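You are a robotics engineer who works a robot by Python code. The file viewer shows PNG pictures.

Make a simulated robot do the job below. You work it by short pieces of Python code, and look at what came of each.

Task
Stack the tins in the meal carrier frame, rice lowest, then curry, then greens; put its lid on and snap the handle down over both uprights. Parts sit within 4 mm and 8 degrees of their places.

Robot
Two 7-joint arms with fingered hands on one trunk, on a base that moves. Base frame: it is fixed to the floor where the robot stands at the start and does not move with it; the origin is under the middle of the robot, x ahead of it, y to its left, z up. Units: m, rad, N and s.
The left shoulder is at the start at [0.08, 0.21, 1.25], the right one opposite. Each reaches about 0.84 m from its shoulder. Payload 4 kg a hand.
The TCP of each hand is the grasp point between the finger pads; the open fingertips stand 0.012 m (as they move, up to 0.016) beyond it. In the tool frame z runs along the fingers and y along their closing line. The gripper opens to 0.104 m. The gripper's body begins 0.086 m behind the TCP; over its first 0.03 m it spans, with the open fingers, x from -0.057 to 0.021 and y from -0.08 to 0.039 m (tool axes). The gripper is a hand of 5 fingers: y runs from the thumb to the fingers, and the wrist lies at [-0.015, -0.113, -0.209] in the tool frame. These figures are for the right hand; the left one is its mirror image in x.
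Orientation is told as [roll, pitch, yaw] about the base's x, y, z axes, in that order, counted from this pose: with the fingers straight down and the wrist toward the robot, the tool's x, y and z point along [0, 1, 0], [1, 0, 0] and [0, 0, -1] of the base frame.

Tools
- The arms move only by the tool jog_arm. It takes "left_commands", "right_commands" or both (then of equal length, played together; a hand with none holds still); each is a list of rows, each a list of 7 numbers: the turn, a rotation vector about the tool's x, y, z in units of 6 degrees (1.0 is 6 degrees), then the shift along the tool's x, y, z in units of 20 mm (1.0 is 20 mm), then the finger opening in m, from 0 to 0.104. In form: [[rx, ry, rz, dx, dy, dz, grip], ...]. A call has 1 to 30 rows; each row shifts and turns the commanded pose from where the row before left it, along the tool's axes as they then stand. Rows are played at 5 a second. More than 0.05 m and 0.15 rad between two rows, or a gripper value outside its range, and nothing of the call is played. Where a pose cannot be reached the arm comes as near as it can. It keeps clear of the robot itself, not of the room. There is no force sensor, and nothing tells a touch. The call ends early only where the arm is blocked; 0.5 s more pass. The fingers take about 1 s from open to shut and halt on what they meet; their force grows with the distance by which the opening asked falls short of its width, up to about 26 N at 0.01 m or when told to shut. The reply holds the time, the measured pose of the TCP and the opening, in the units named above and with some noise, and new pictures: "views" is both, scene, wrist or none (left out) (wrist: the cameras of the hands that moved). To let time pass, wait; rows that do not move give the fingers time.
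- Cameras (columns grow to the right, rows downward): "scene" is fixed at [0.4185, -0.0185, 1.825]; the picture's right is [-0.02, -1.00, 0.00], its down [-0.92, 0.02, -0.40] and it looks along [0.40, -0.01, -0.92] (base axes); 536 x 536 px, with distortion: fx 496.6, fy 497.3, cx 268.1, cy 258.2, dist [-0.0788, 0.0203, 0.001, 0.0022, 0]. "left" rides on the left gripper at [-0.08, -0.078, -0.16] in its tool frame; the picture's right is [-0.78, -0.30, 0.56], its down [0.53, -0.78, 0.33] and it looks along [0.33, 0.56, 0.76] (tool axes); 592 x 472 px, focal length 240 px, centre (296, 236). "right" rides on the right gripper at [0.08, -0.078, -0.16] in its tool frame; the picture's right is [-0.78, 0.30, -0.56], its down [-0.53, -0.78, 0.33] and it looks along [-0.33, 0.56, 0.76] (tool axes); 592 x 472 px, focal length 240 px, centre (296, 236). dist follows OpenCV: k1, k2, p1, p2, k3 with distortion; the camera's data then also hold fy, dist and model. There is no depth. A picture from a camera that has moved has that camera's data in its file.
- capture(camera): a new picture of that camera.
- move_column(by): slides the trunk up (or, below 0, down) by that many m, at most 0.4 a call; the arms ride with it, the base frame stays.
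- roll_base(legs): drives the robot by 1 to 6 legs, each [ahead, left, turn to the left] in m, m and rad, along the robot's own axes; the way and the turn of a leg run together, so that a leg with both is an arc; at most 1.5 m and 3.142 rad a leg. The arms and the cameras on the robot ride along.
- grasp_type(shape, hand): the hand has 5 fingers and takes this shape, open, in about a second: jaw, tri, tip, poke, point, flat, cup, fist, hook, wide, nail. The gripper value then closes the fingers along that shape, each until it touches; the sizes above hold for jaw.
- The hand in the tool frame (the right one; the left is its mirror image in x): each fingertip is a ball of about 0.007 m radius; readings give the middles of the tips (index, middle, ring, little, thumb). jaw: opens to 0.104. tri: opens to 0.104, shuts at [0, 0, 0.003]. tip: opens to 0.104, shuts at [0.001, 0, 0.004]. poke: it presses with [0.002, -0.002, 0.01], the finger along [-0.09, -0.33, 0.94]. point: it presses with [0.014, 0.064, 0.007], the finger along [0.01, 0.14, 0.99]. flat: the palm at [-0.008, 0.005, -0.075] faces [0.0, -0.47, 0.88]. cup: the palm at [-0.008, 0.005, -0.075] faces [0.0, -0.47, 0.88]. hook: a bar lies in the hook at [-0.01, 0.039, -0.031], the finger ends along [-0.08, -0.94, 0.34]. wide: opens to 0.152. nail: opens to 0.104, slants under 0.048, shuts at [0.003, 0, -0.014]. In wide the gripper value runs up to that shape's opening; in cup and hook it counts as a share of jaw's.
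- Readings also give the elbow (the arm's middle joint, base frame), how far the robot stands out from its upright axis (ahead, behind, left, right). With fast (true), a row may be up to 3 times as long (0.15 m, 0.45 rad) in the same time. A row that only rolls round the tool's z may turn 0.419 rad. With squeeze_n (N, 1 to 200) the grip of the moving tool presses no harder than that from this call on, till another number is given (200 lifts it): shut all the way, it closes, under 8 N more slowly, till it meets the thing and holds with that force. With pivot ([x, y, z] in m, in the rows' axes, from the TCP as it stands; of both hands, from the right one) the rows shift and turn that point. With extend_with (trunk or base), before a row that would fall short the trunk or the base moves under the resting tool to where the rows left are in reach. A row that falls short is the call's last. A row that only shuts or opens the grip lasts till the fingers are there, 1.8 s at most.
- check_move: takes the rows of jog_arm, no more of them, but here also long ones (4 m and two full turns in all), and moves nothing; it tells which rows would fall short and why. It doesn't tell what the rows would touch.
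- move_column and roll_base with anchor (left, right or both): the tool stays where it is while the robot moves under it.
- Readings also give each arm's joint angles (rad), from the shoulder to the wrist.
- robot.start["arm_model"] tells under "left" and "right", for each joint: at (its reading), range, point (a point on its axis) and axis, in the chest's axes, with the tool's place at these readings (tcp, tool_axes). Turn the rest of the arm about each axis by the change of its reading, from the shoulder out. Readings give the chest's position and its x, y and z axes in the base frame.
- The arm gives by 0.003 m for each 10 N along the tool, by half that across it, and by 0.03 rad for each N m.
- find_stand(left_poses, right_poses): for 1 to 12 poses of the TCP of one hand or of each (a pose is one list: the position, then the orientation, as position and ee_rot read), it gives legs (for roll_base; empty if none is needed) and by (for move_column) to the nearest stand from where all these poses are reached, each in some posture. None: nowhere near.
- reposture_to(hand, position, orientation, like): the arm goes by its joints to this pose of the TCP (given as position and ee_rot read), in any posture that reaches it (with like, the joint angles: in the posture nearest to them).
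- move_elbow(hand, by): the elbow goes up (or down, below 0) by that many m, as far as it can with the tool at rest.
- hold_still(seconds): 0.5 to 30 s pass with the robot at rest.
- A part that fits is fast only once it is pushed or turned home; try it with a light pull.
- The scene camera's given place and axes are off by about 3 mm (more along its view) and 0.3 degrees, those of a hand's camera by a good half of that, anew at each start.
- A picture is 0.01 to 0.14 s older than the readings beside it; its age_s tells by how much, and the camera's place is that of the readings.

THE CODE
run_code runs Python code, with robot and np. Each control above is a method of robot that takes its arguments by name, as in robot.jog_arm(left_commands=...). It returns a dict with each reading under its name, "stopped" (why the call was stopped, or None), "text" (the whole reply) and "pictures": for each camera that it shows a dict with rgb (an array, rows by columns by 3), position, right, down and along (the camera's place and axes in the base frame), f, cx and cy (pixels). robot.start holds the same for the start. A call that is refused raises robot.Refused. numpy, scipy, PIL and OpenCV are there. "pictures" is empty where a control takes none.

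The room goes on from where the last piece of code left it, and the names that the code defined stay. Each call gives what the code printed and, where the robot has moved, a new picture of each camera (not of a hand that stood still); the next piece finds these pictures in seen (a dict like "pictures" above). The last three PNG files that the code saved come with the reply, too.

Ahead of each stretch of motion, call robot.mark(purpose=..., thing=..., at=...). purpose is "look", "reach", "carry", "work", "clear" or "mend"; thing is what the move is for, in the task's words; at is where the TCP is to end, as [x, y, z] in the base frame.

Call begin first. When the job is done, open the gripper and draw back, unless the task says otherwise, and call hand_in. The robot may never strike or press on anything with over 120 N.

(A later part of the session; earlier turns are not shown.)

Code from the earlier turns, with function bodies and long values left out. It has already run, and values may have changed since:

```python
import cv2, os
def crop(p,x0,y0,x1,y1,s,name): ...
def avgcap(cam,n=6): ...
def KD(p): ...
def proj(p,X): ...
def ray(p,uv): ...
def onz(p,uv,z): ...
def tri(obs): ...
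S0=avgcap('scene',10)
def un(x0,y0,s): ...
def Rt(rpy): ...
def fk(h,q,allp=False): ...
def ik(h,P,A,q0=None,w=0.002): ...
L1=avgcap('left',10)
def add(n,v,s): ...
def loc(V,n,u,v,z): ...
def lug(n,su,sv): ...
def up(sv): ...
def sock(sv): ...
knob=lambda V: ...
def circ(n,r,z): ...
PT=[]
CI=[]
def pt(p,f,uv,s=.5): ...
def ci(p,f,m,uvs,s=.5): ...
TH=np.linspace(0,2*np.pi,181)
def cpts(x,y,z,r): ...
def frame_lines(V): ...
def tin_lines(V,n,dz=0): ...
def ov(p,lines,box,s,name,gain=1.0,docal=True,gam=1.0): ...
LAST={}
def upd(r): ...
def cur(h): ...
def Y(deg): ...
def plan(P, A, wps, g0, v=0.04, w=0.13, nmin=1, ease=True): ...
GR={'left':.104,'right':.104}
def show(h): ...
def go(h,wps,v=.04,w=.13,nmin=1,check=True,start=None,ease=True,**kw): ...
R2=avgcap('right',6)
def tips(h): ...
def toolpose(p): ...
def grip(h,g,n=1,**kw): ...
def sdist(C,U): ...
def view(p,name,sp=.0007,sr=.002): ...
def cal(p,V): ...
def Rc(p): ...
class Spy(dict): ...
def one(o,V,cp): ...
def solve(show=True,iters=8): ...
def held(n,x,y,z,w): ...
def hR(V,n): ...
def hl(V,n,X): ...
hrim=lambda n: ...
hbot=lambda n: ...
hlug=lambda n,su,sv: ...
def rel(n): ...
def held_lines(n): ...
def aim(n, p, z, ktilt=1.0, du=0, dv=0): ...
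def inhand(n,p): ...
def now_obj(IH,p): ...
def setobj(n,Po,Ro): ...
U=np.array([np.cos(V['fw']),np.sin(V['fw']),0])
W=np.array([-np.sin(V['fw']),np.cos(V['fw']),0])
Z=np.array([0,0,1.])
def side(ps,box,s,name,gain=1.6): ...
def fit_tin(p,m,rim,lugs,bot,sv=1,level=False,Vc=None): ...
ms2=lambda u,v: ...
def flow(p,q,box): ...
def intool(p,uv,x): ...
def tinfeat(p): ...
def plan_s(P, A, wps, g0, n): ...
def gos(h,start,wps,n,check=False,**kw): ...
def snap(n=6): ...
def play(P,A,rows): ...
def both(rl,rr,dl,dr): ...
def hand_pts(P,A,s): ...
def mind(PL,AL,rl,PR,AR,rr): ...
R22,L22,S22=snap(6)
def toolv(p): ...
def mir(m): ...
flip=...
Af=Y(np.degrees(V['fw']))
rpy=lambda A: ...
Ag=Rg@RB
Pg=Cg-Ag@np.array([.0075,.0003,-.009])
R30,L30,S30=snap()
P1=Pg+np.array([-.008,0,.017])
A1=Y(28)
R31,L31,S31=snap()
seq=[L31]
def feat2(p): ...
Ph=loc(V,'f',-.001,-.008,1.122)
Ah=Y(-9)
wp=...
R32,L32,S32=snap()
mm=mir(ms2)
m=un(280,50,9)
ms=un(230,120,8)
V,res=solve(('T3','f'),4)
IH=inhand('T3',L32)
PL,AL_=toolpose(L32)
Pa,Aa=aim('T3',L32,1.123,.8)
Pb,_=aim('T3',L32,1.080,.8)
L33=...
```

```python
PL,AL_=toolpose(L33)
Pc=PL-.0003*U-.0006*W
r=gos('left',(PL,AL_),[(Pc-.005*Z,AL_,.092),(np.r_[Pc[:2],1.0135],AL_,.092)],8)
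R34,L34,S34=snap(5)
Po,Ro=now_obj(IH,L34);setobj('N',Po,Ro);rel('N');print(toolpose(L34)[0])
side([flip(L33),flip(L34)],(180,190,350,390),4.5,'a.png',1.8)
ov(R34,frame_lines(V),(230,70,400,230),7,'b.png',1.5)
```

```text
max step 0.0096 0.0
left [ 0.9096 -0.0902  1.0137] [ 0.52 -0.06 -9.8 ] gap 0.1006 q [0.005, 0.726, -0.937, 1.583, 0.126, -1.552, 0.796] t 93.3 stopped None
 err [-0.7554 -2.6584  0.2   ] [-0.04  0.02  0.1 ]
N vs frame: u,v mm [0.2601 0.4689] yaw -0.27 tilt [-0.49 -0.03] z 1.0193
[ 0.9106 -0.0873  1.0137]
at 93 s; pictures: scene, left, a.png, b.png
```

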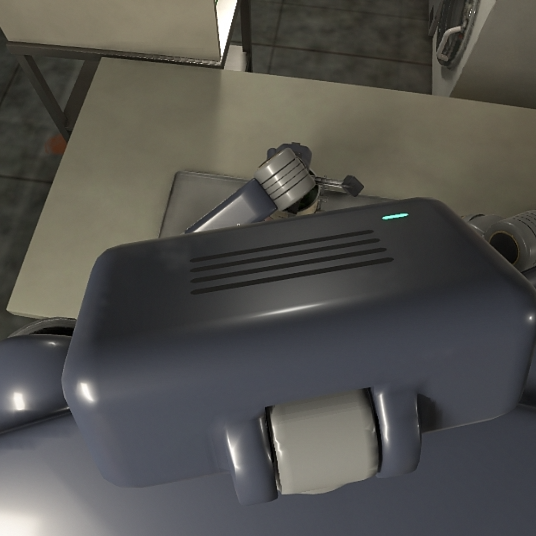

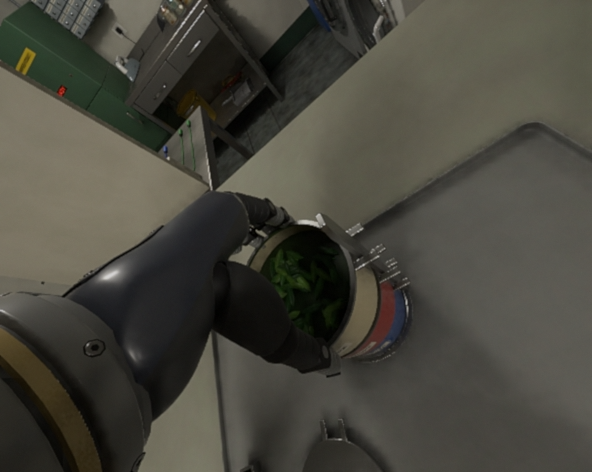

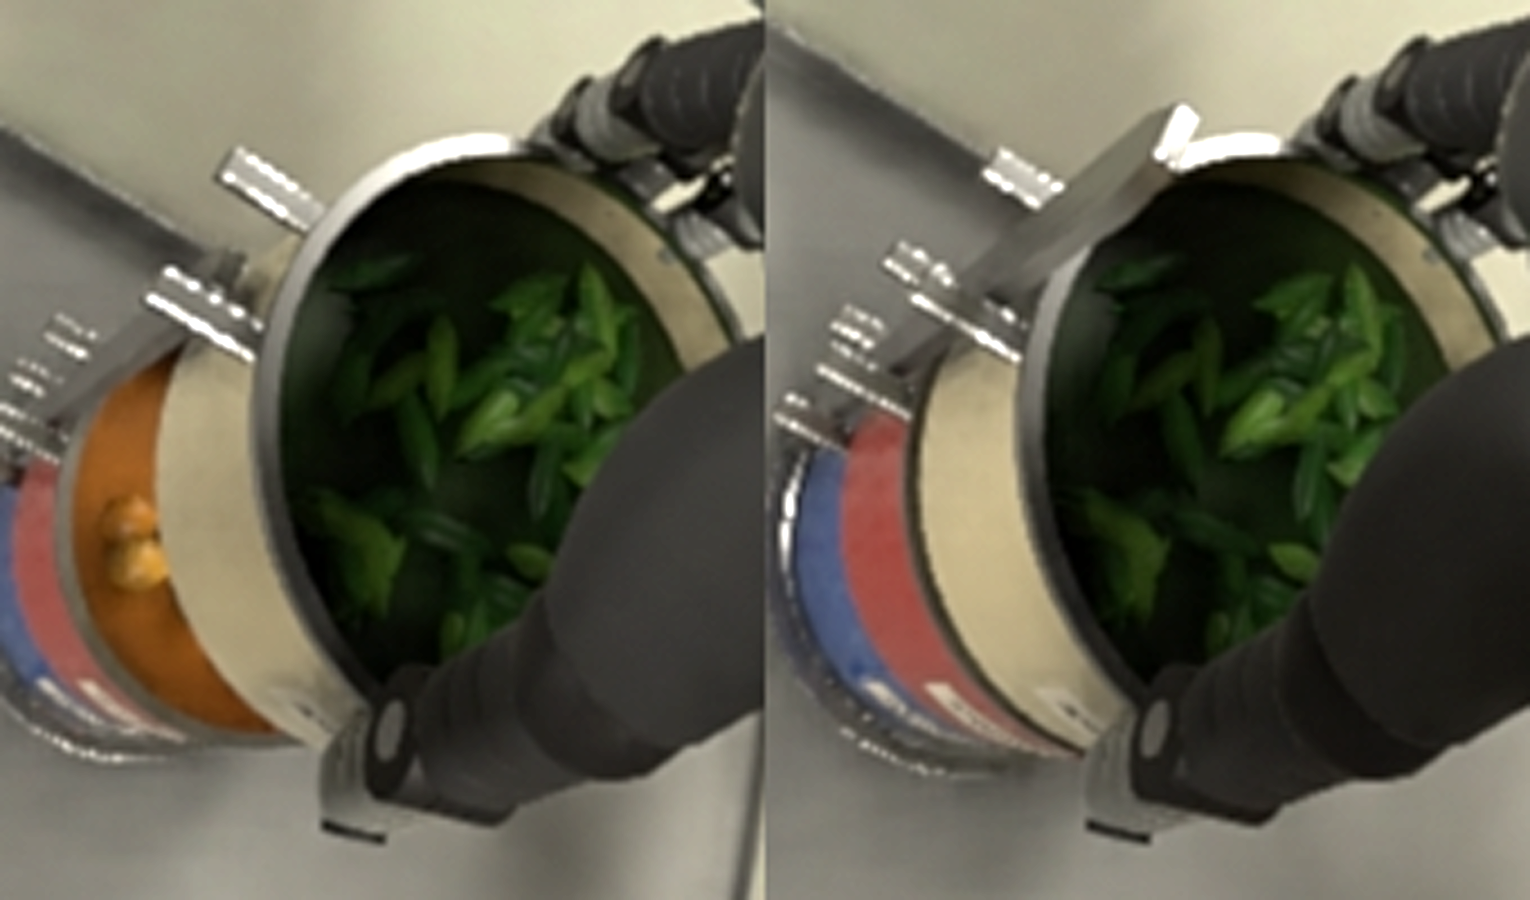

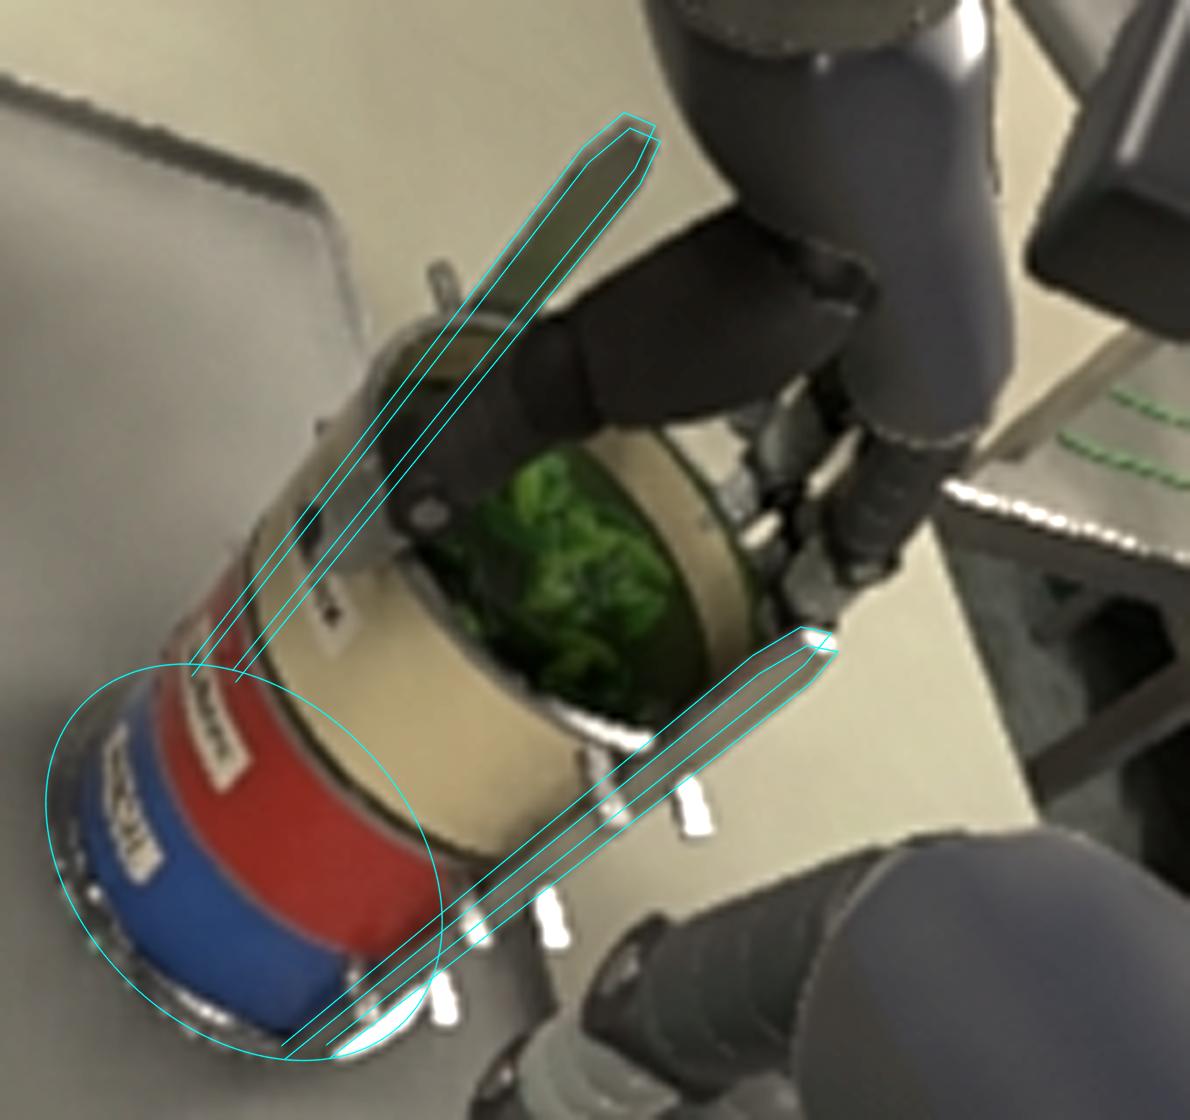

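```python
PL,AL_=toolpose(L34)
r=gos('left',(PL,AL_),[(PL-.0045*Z,AL_,.092)],2)
R35,L35,S35=snap(5);print(toolpose(L35)[0])
side([R34,R35],(235,125,335,225),7.5,'a.png',1.5);side([flip(L34),flip(L35)],(180,220,300,380),6,'b.png',1.8)
```

```text
max step 0.0023 0.0
left [ 0.9091 -0.0901  1.0118] [ 0.57 -0.17 -9.85] gap 0.1006 q [0.005, 0.721, -0.939, 1.578, 0.119, -1.543, 0.796] t 94.0 stopped None
 err [-1.456  -2.7539  2.6062] [-0.06 -0.14  0.04]
[ 0.9101 -0.0878  1.012 ]
at 94 s; pictures: scene, a.png, b.png
```

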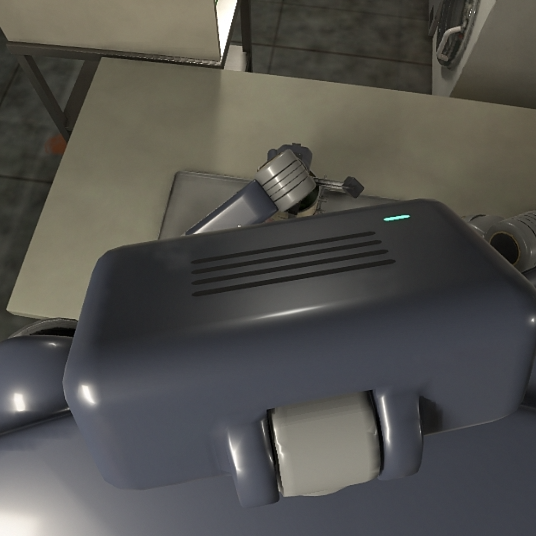

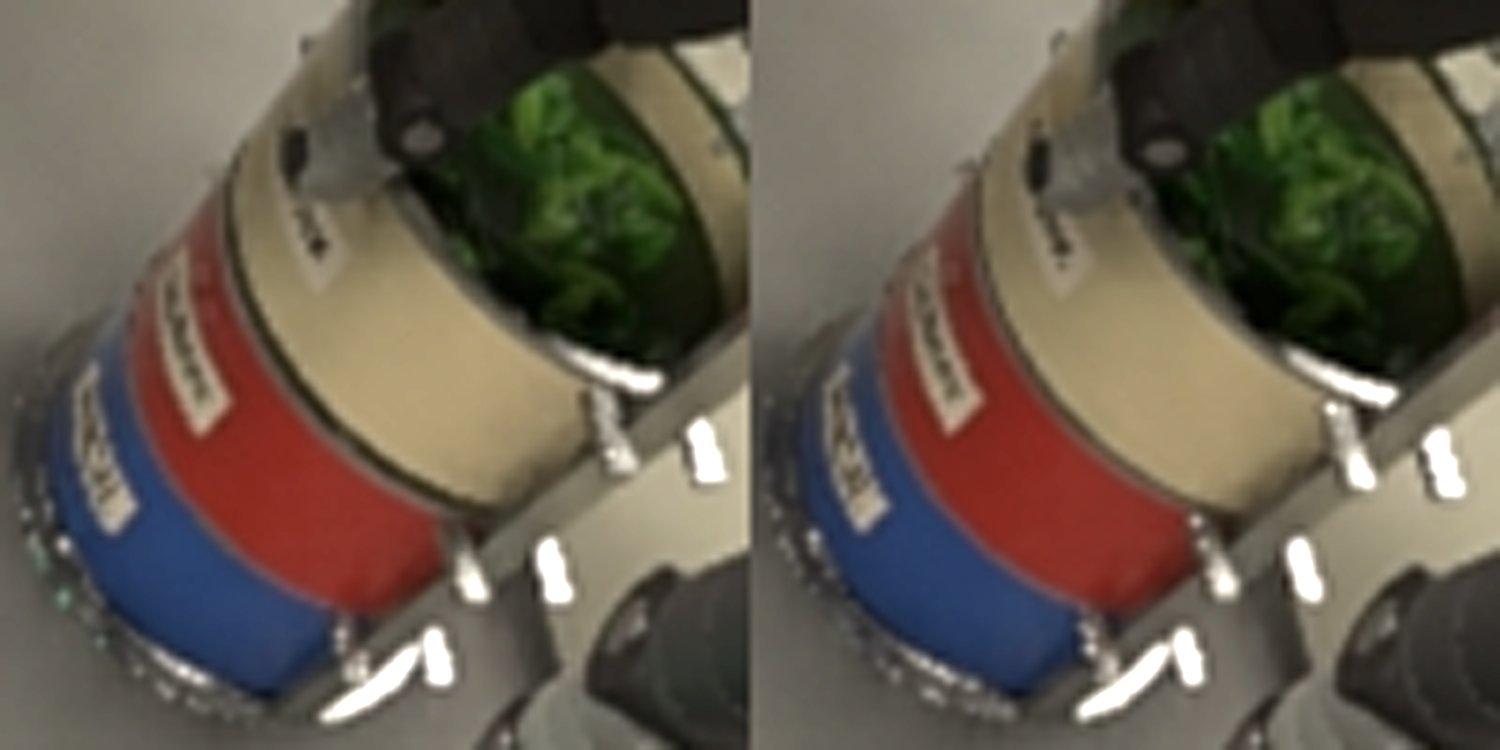

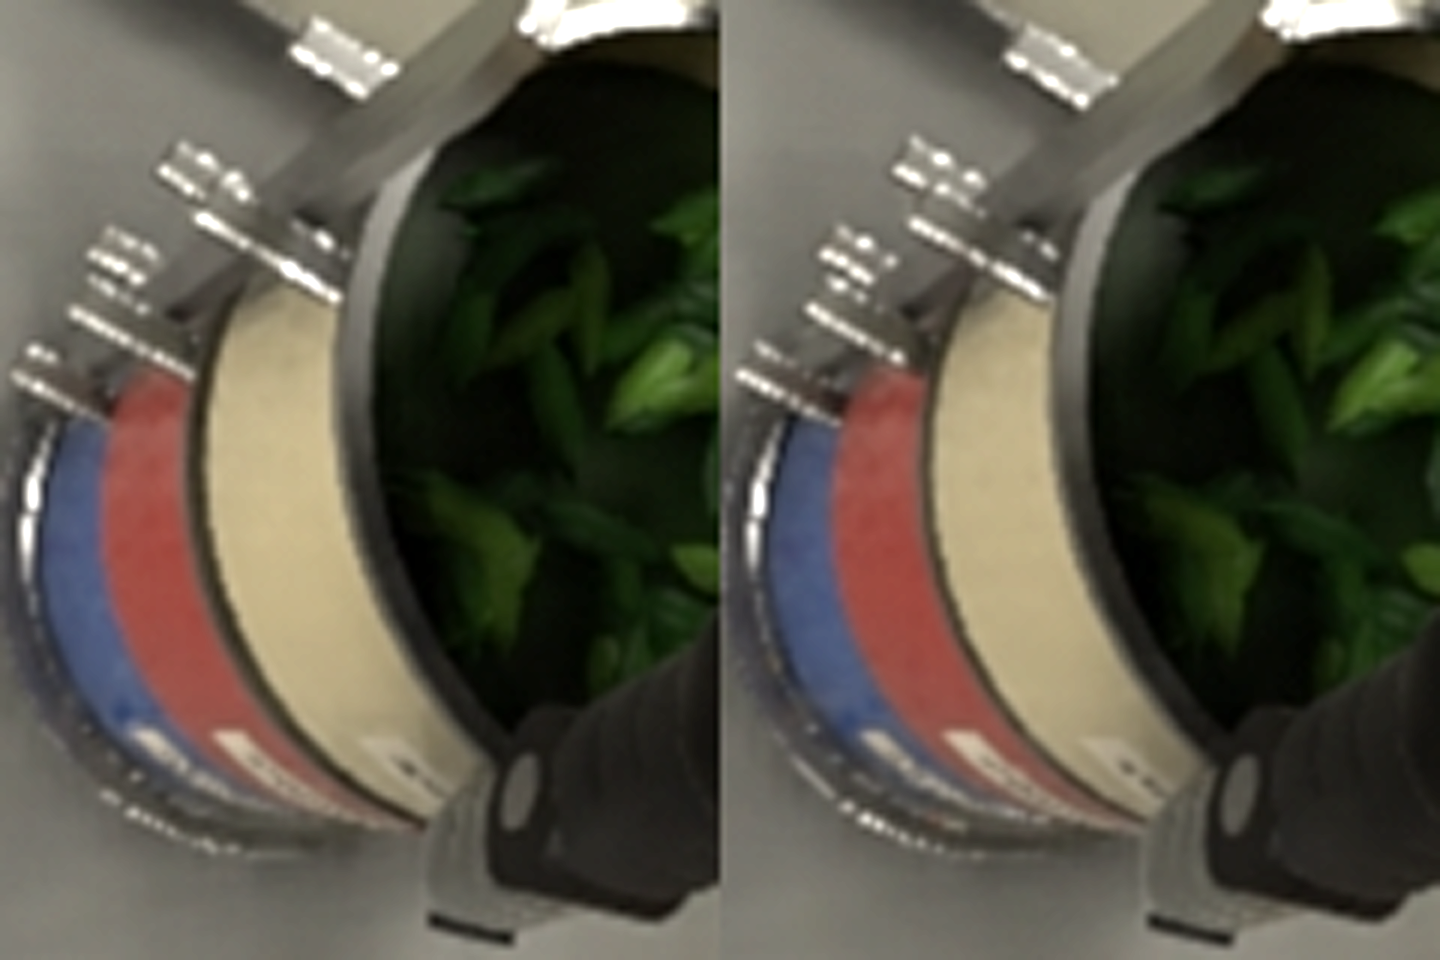

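```python
robot.mark(purpose="clear",thing="greens tin",at=[0.80,0.22,1.06])
r=grip('left',.128,3,squeeze_n=200)
R36,L36,S36=snap(5)
# handle and knob measures
m=un(90,20,9);m2=un(250,50,8);lc=un(370,150,6);a8=un(150,160,8)
pt(R22,sock(1),m(148,360),.6);pt(R22,sock(-1),m(876,540),.6);pt(R22,knob,m(709,930))
ci(R22,circ('l','lr','lz'),m,[(335,920),(540,758),(800,830),(1008,1110),(900,1252),(740,1280),(450,1140)])
add('bz',.915,.03);add('bl',.04,.02)
bend=lambda sv:(lambda V:loc(V,'h',0,sv*V['bl'],V['bz']))
pt(R22,bend(1),m(312,165),.8);pt(R22,bend(-1),m(803,315),.8)
pt(R2,bend(1),m2(520,228),.7);pt(R2,bend(-1),m2(793,473),.7)
pt(L1,bend(-1),lc(322,1075),.7);pt(L1,bend(1),lc(472,1380),.7)
pt(S0,bend(-1),a8(143,800),.7);pt(S0,bend(1),a8(103,1095),.7)
V,res=solve(('h','b','l','k','f'),4)
def handle_lines(Tf):
    L=[]
    for sv in(1,-1):
        for hu,hv,z in((.013,.0075,0),(.0085,.003,0),(.013,.0075,-.012)):
            L.append(Tf(np.array([[a_*hu,sv*V['hs']+b_*hv,z] for a_,b_ in[(1,1),(1,-1),(-1,-1),(-1,1),(1,1)]])))
    dz=V['bz']-V['hz']
    for v in(-V['bl'],0,V['bl']): L.append(Tf(np.c_[.009*np.cos(TH),v+0*TH,dz+.009*np.sin(TH)]))
    return L
Th=lambda X:np.array([loc(V,'h',x[0],x[1],V['hz']+x[2]) for x in X])
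kn=[cpts(V['lx'],V['ly'],V['kz'],.011),cpts(V['lx'],V['ly'],V['kz']-.016,.011)]
ov(R22,handle_lines(Th)+kn+tin_lines(V,'l'),(90,20,230,175),9,'a.png',1.7)
ov(R2,handle_lines(Th)+kn+tin_lines(V,'l'),(255,60,375,200),10,'b.png',1.9)
ov(L1,handle_lines(Th)+kn,(400,300,540,410),10,'c.png',1.9)
```

```text
left [ 0.9092 -0.0889  1.0103] [ 0.57 -0.06 -9.85] gap 0.1276 q [0.009, 0.717, -0.941, 1.578, 0.119, -1.541, 0.796] t 96.0 stopped None
[[-0.0063, 0.0709, -0.0038], [0.0109, 0.0709, -0.0031], [0.028, 0.0717, -0.0075], [0.043, 0.0682, -0.0269], [0.0001, -0.0707, -0.0052]]
rms 0.8962883743148111 it 3
lx=0.7623±0.7; ly=0.0456±0.7; lw=69.7d±0.2; fx=0.9119±0.6; fy=-0.0796±0.6; fw=-9.8d±0.2; hx=0.7696±0.8; hy=0.1648±0.9; hw=84.9d±0.4; lt=0.0717±0.1; ls=0.0121±0.1; lr=0.0549±0.2; lz=0.8747±1.6; llz=0.8730±1.6; kz=0.8963±1.7; fu=0.0603±0.2; ft=1.0690±1.5; fr=0.0628±0.2; fz=0.8701±1.7; hz=0.8805±1.7; hs=0.0602±0.4; bz=0.9248±1.7; bl=0.0374±0.4
at 96 s; pictures: scene, left, a.png, b.png, c.png
```

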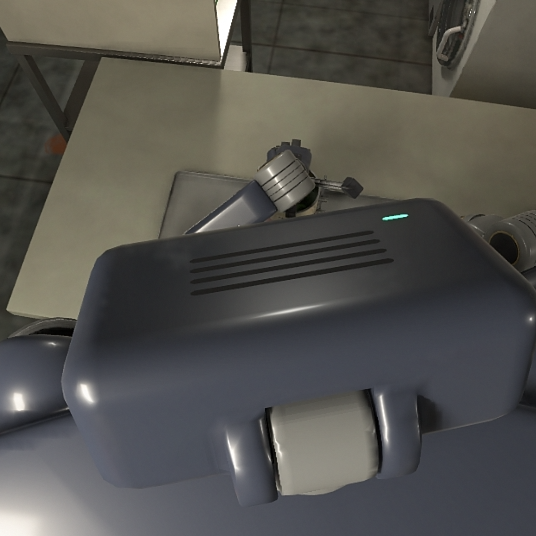

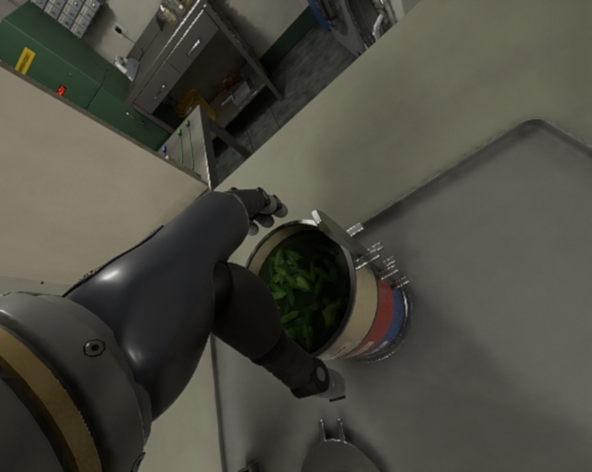

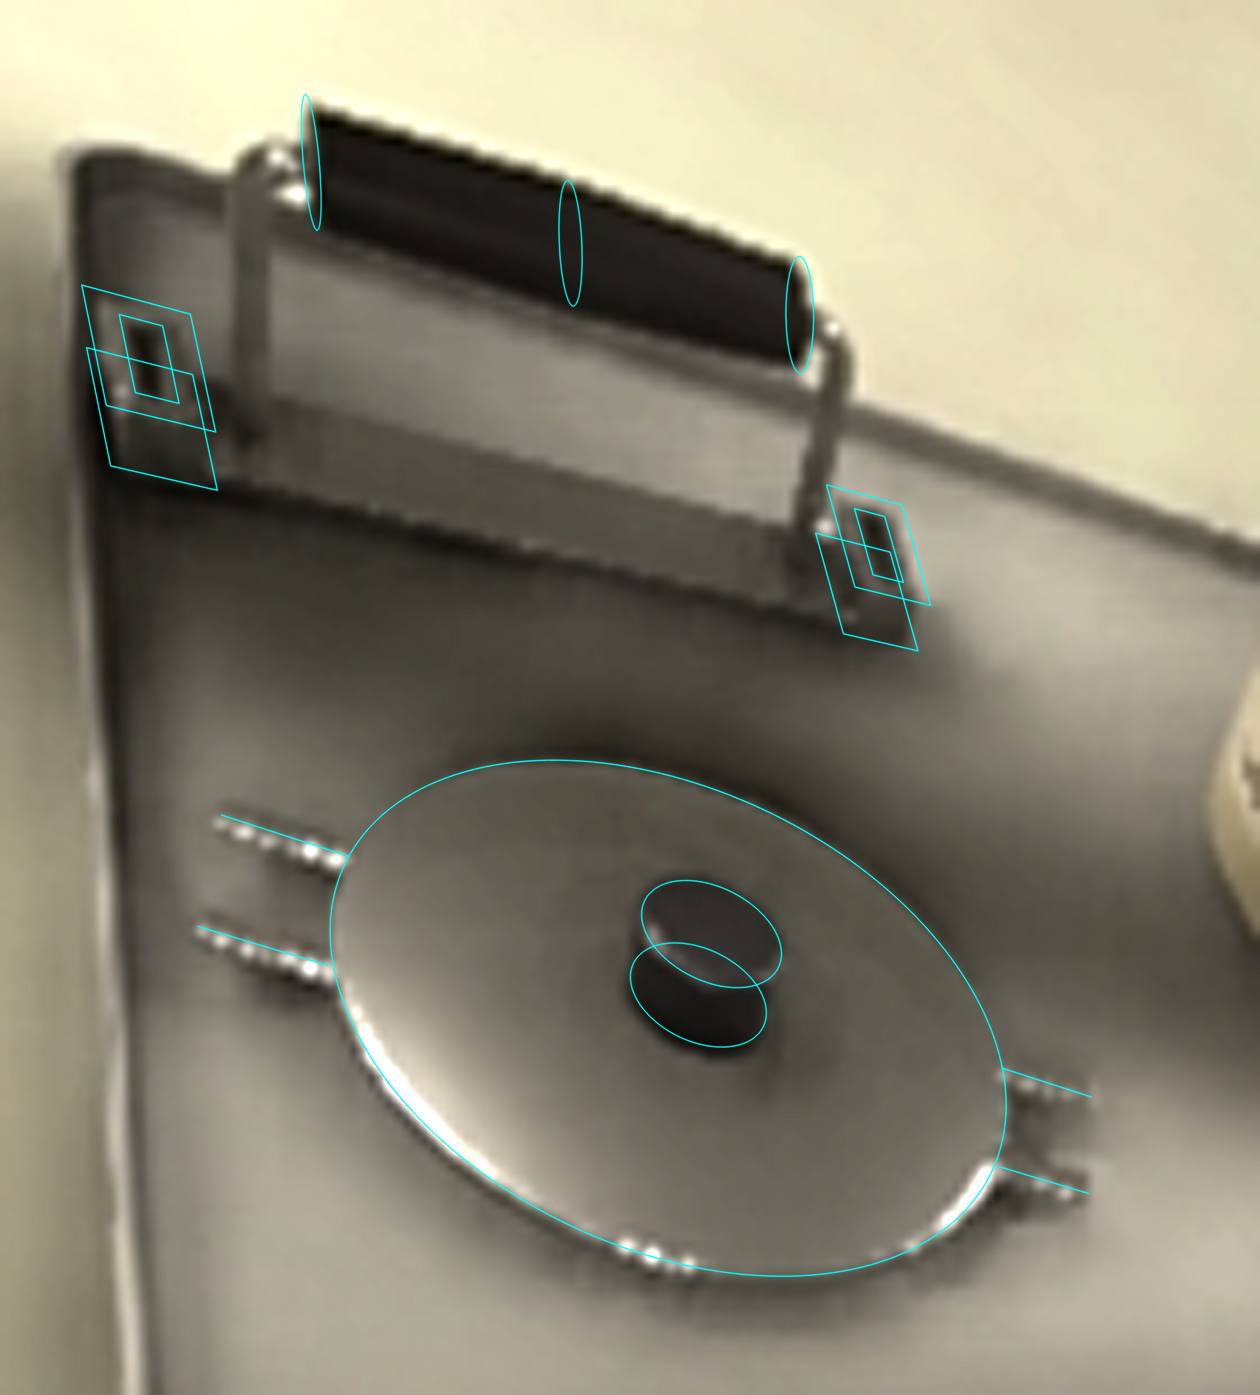

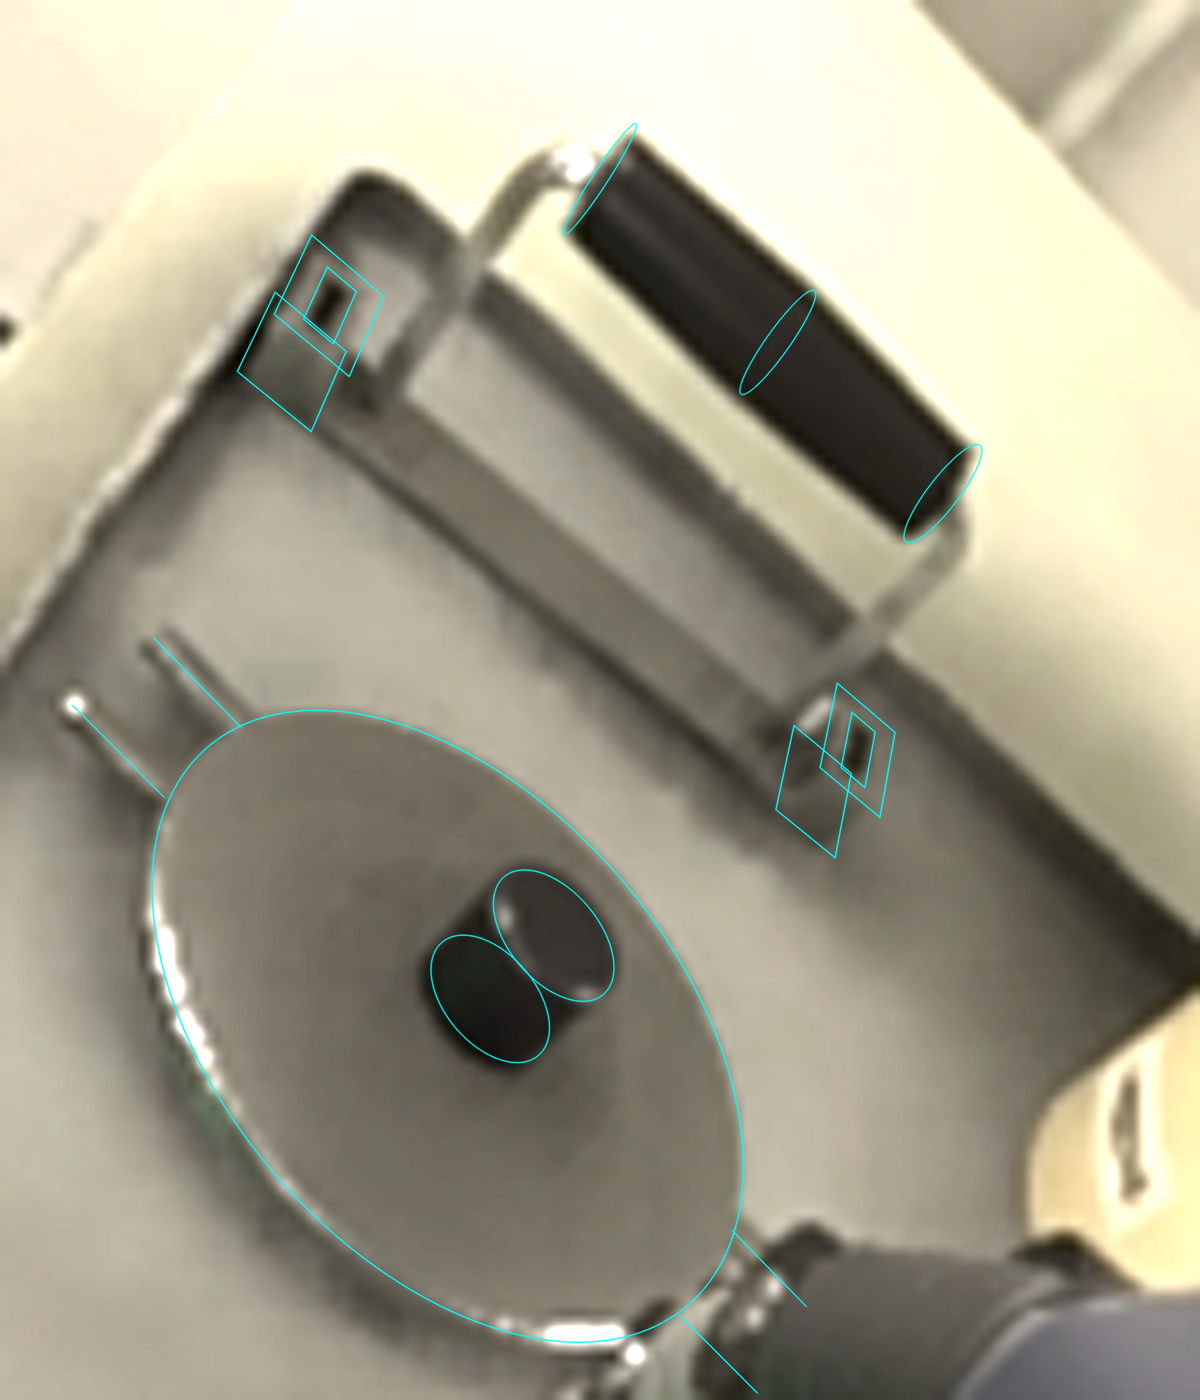

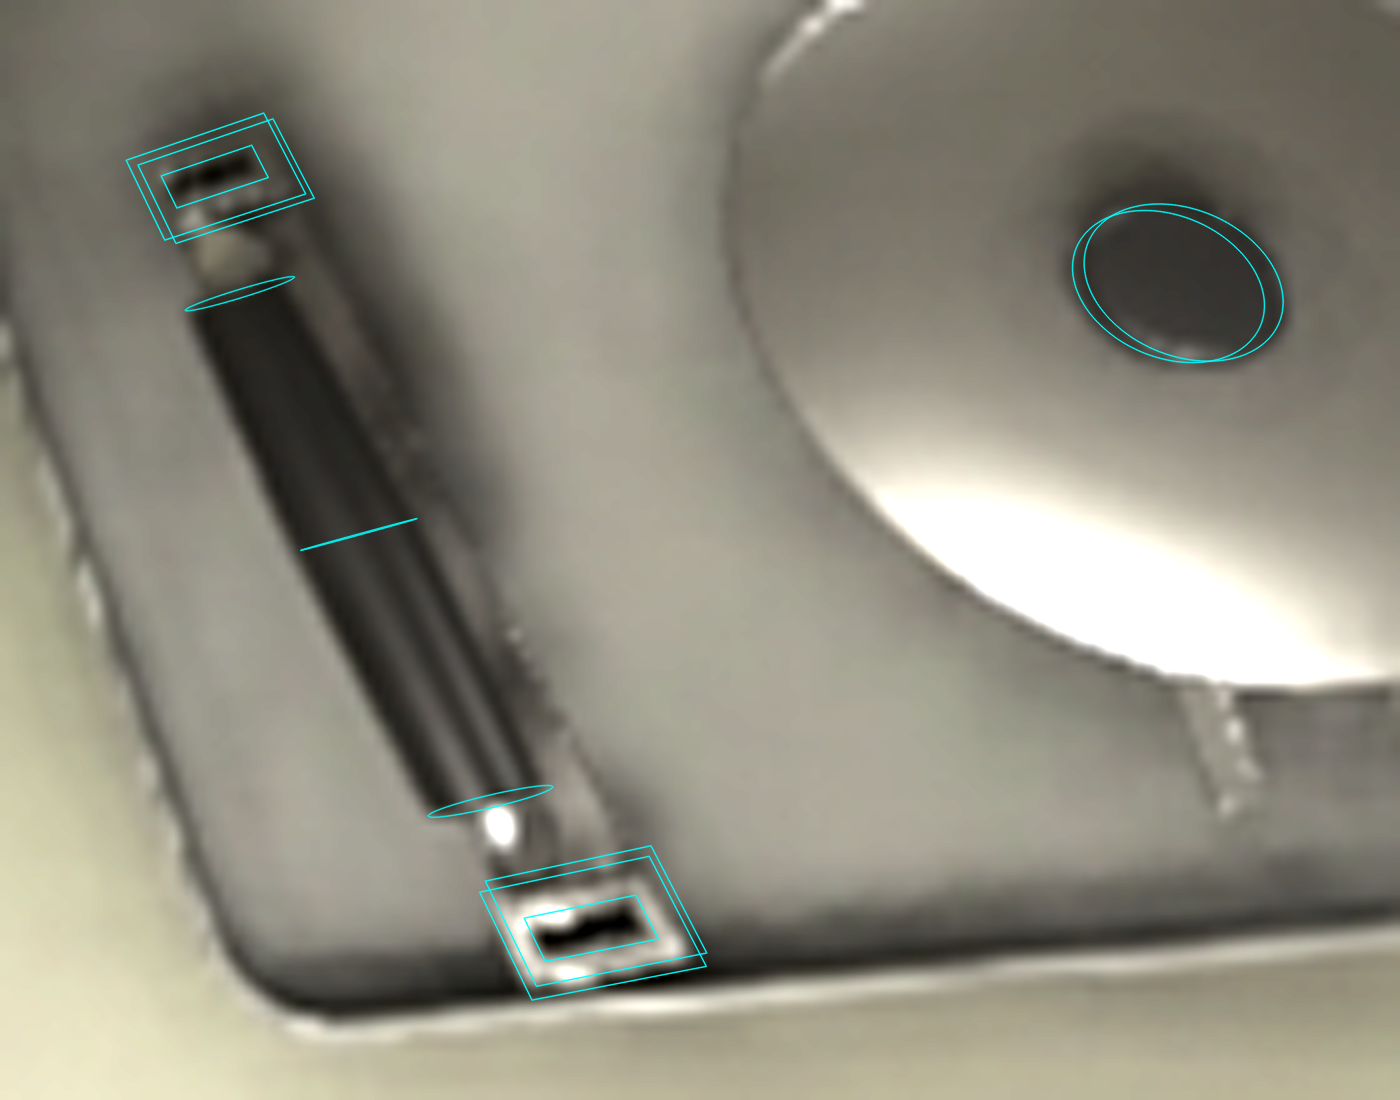

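```python
print(LAST['right_fingertips'])
PL,AL_=toolpose(L36)
r=gos('left',(PL,AL_),[(PL+.05*Z,AL_,.128),(np.r_[PL[:2],1.10],Af,.11)],6)
r=upd(robot.roll_base(legs=[[-0.11,0,0]]));show('left');show('right');print(LAST['robot x, y, heading'])
R37,L37,S37=snap(6)
setobj('N',loc(V,'f',0,0,1.0175),cv2.Rodrigues(np.array([0,0,V['fw']]))[0])
PL,AL_=toolpose(L37);PR,AR=toolpose(R37)
Al=Y(np.degrees(V['lw']));Pk=np.array([V['lx'],V['ly'],0.8965])+.0025*Al[:,0]
PparkL=np.array([0.80,0.235,1.05]);AparkL=Y(-65)
rl_=plan_s(PL,AL_,[(np.array([.79,.08,1.10]),Y(-38),.07),(PparkL,AparkL,.05)],GR['left'],14)
rr_=plan_s(PR,AR,[(Pk+[-.03,-.08,.11],Y(62),.055),(Pk+.035*Z,Al,.05)],GR['right'],15)
rl2,rr2=both(rl_,rr_,0,4);print(mind(PL,AL_,rl2,PR,AR,rr2))
for x in(rl2,rr2): x=np.array(x);print(np.linalg.norm(x[:,3:6],axis=1).max()*.02,np.linalg.norm(x[:,:3],axis=1).max()*np.radians(6))
print(robot.check_move(left_commands=rl2,right_commands=rr2)['text'])
ov(L37,frame_lines(V)+held_lines('N'),(230,130,420,320),6,'a.png',1.6)
```

```text
[[0.0058, 0.0374, 0.0042], [-0.01, 0.0376, 0.0038], [-0.0269, 0.0381, -0.0003], [-0.0431, 0.0396, -0.0115], [0.0007, -0.0381, 0.0045]]
max step 0.0209 0.005
left [ 0.909  -0.0894  1.0985] [ 0.17 -0.11 -9.91] gap 0.1148 q [-0.051, 0.906, -0.834, 1.641, 0.244, -1.758, 0.78] t 97.7 stopped None
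 err [-0.7016 -1.0065 -1.5   ] [ 0.15 -0.14 -0.1 ]
left [ 0.7969 -0.0875  1.0982] [ 0.17 -0.17 -9.91] gap 0.1115 q [-0.051, 0.906, -0.834, 1.639, 0.244, -1.756, 0.778] t 99.5 stopped None
right [ 0.6281 -0.2506  1.0776] [ 0.17 -0.29 42.06] gap 0.0619 q [1.37, 0.408, -1.019, 2.332, 0.979, -1.902, -0.41] t 99.5 stopped None
[0.2992, -0.0367, -0.004]
[0.158 0.171 0.196 0.228 0.257 0.279 0.287 0.278 0.269 0.26  0.252 0.241 0.224 0.201 0.182 0.17  0.166 0.166 0.166]
0.03045887415234806 0.09085036835756664
0.03125023734185656 0.04360916193643189
every row is in reach
left fingertips at the last pose, as now bent (base frame): [[0.82, 0.176, 1.049], [0.837, 0.182, 1.048], [0.852, 0.189, 1.052], [0.864, 0.198, 1.071], [0.774, 0.29, 1.05]]
right fingertips at the last pose, as now bent (base frame): [[0.767, 0.083, 0.928], [0.784, 0.078, 0.928], [0.799, 0.073, 0.932], [0.814, 0.069, 0.944], [0.747, 0.011, 0.928]]
at 99 s; pictures: scene, right, left, a.png
```

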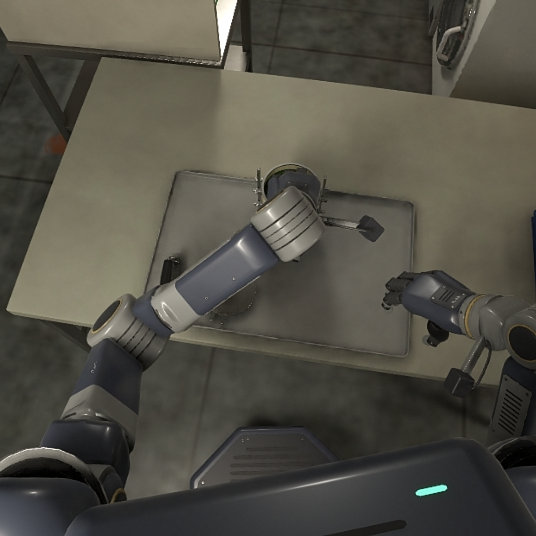

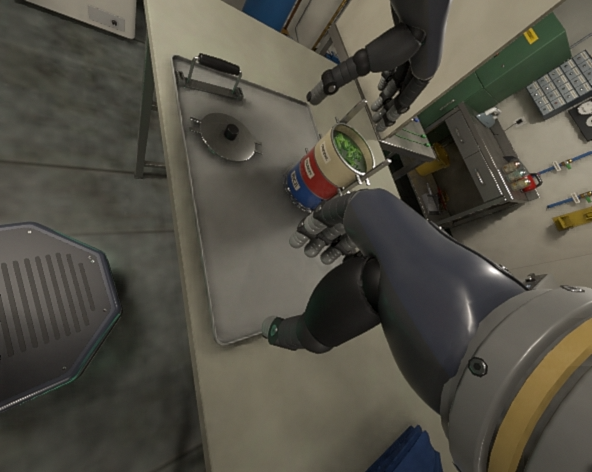

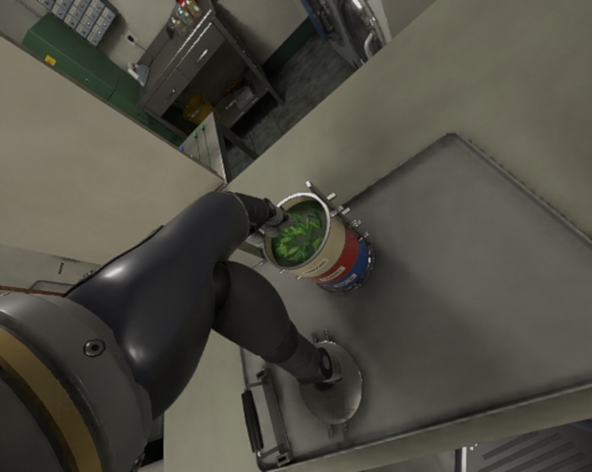

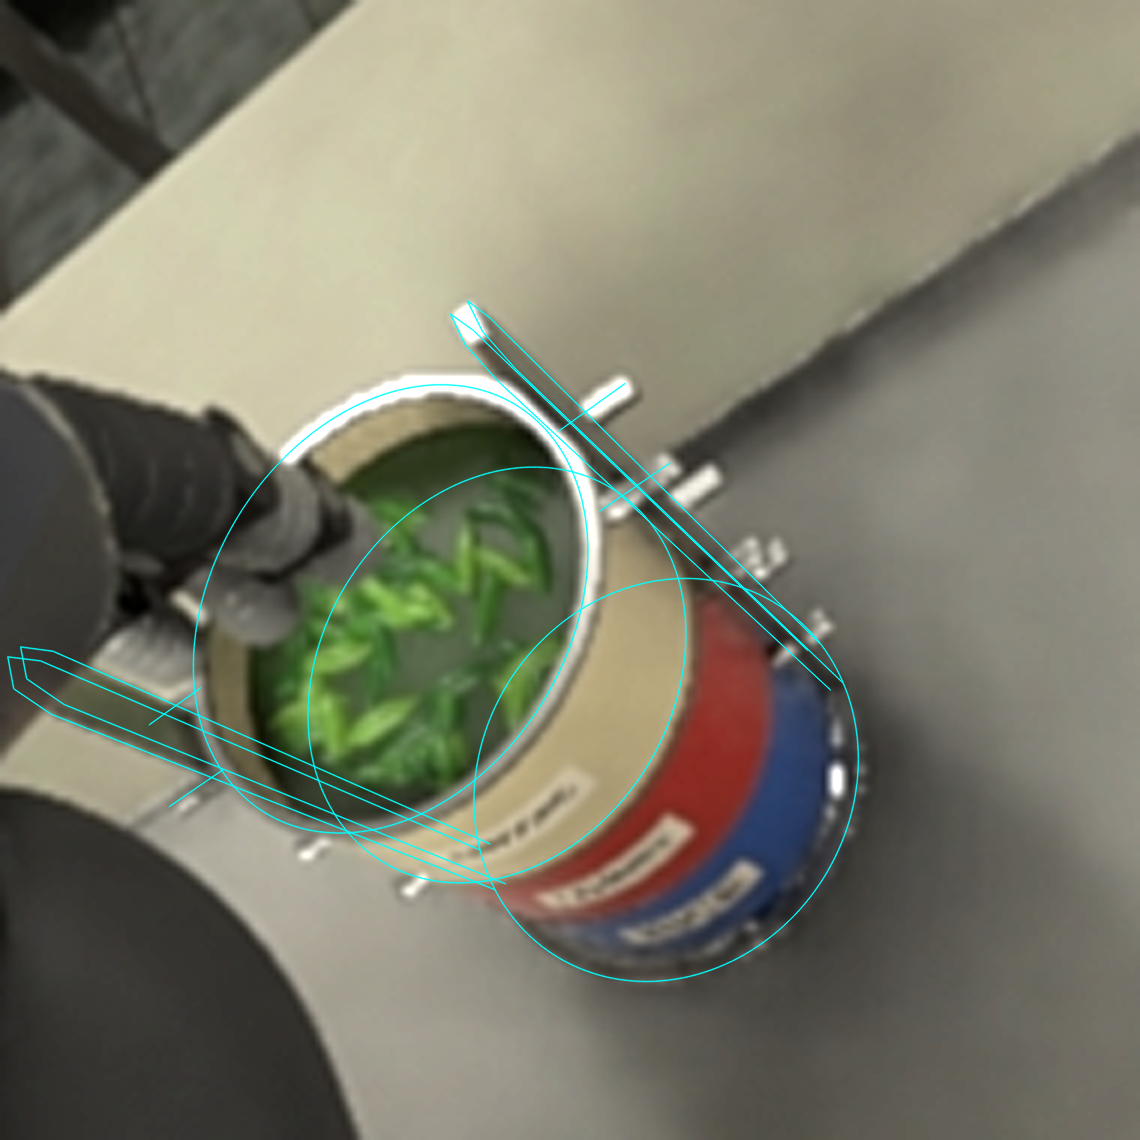

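```python
Pk[2]=.8935
rr_=plan_s(PR,AR,[(Pk+[-.03,-.08,.11],Y(62),.055),(Pk+.035*Z,Al,.05)],GR['right'],15)
rl2,rr2=both(rl_,rr_,0,4)
robot.mark(purpose="reach",thing="lid",at=[float(x) for x in Pk])
r=upd(robot.jog_arm(left_commands=rl2,right_commands=rr2));GR['left']=.05;GR['right']=.05;show('left');show('right');print(LAST['right_fingertips'])
R38,L38,S38=snap(6)
kn=[cpts(V['lx'],V['ly'],V['kz'],.012),cpts(V['lx'],V['ly'],V['kz']-.016,.012)]
ov(R38,kn+tin_lines(V,'l')+tips('right'),(180,210,350,380),7,'a.png',1.7)
ov(L38,frame_lines(V)+held_lines('N'),(180,40,400,260),5,'b.png',1.6)
ov(R38,handle_lines(Th),(270,70,450,230),7,'c.png',1.7)
```

```text
left [0.8003 0.2345 1.0502] [ -0.06   0.11 -64.8 ] gap 0.0509 q [0.824, 0.805, -0.625, 1.431, 1.119, -1.78, -1.005] t 104.3 stopped None
right [0.7613 0.047  0.9288] [ 0.    0.11 69.5 ] gap 0.0498 q [0.204, 0.731, -1.161, 1.365, 0.864, -1.063, -0.337] t 104.3 stopped None
[[0.006, 0.0318, 0.0043], [-0.0114, 0.0329, 0.0037], [-0.027, 0.0331, 0.0002], [-0.0441, 0.0342, -0.0123], [0.0001, -0.0333, 0.0032]]
at 104 s; pictures: scene, right, left, a.png, b.png, c.png
```

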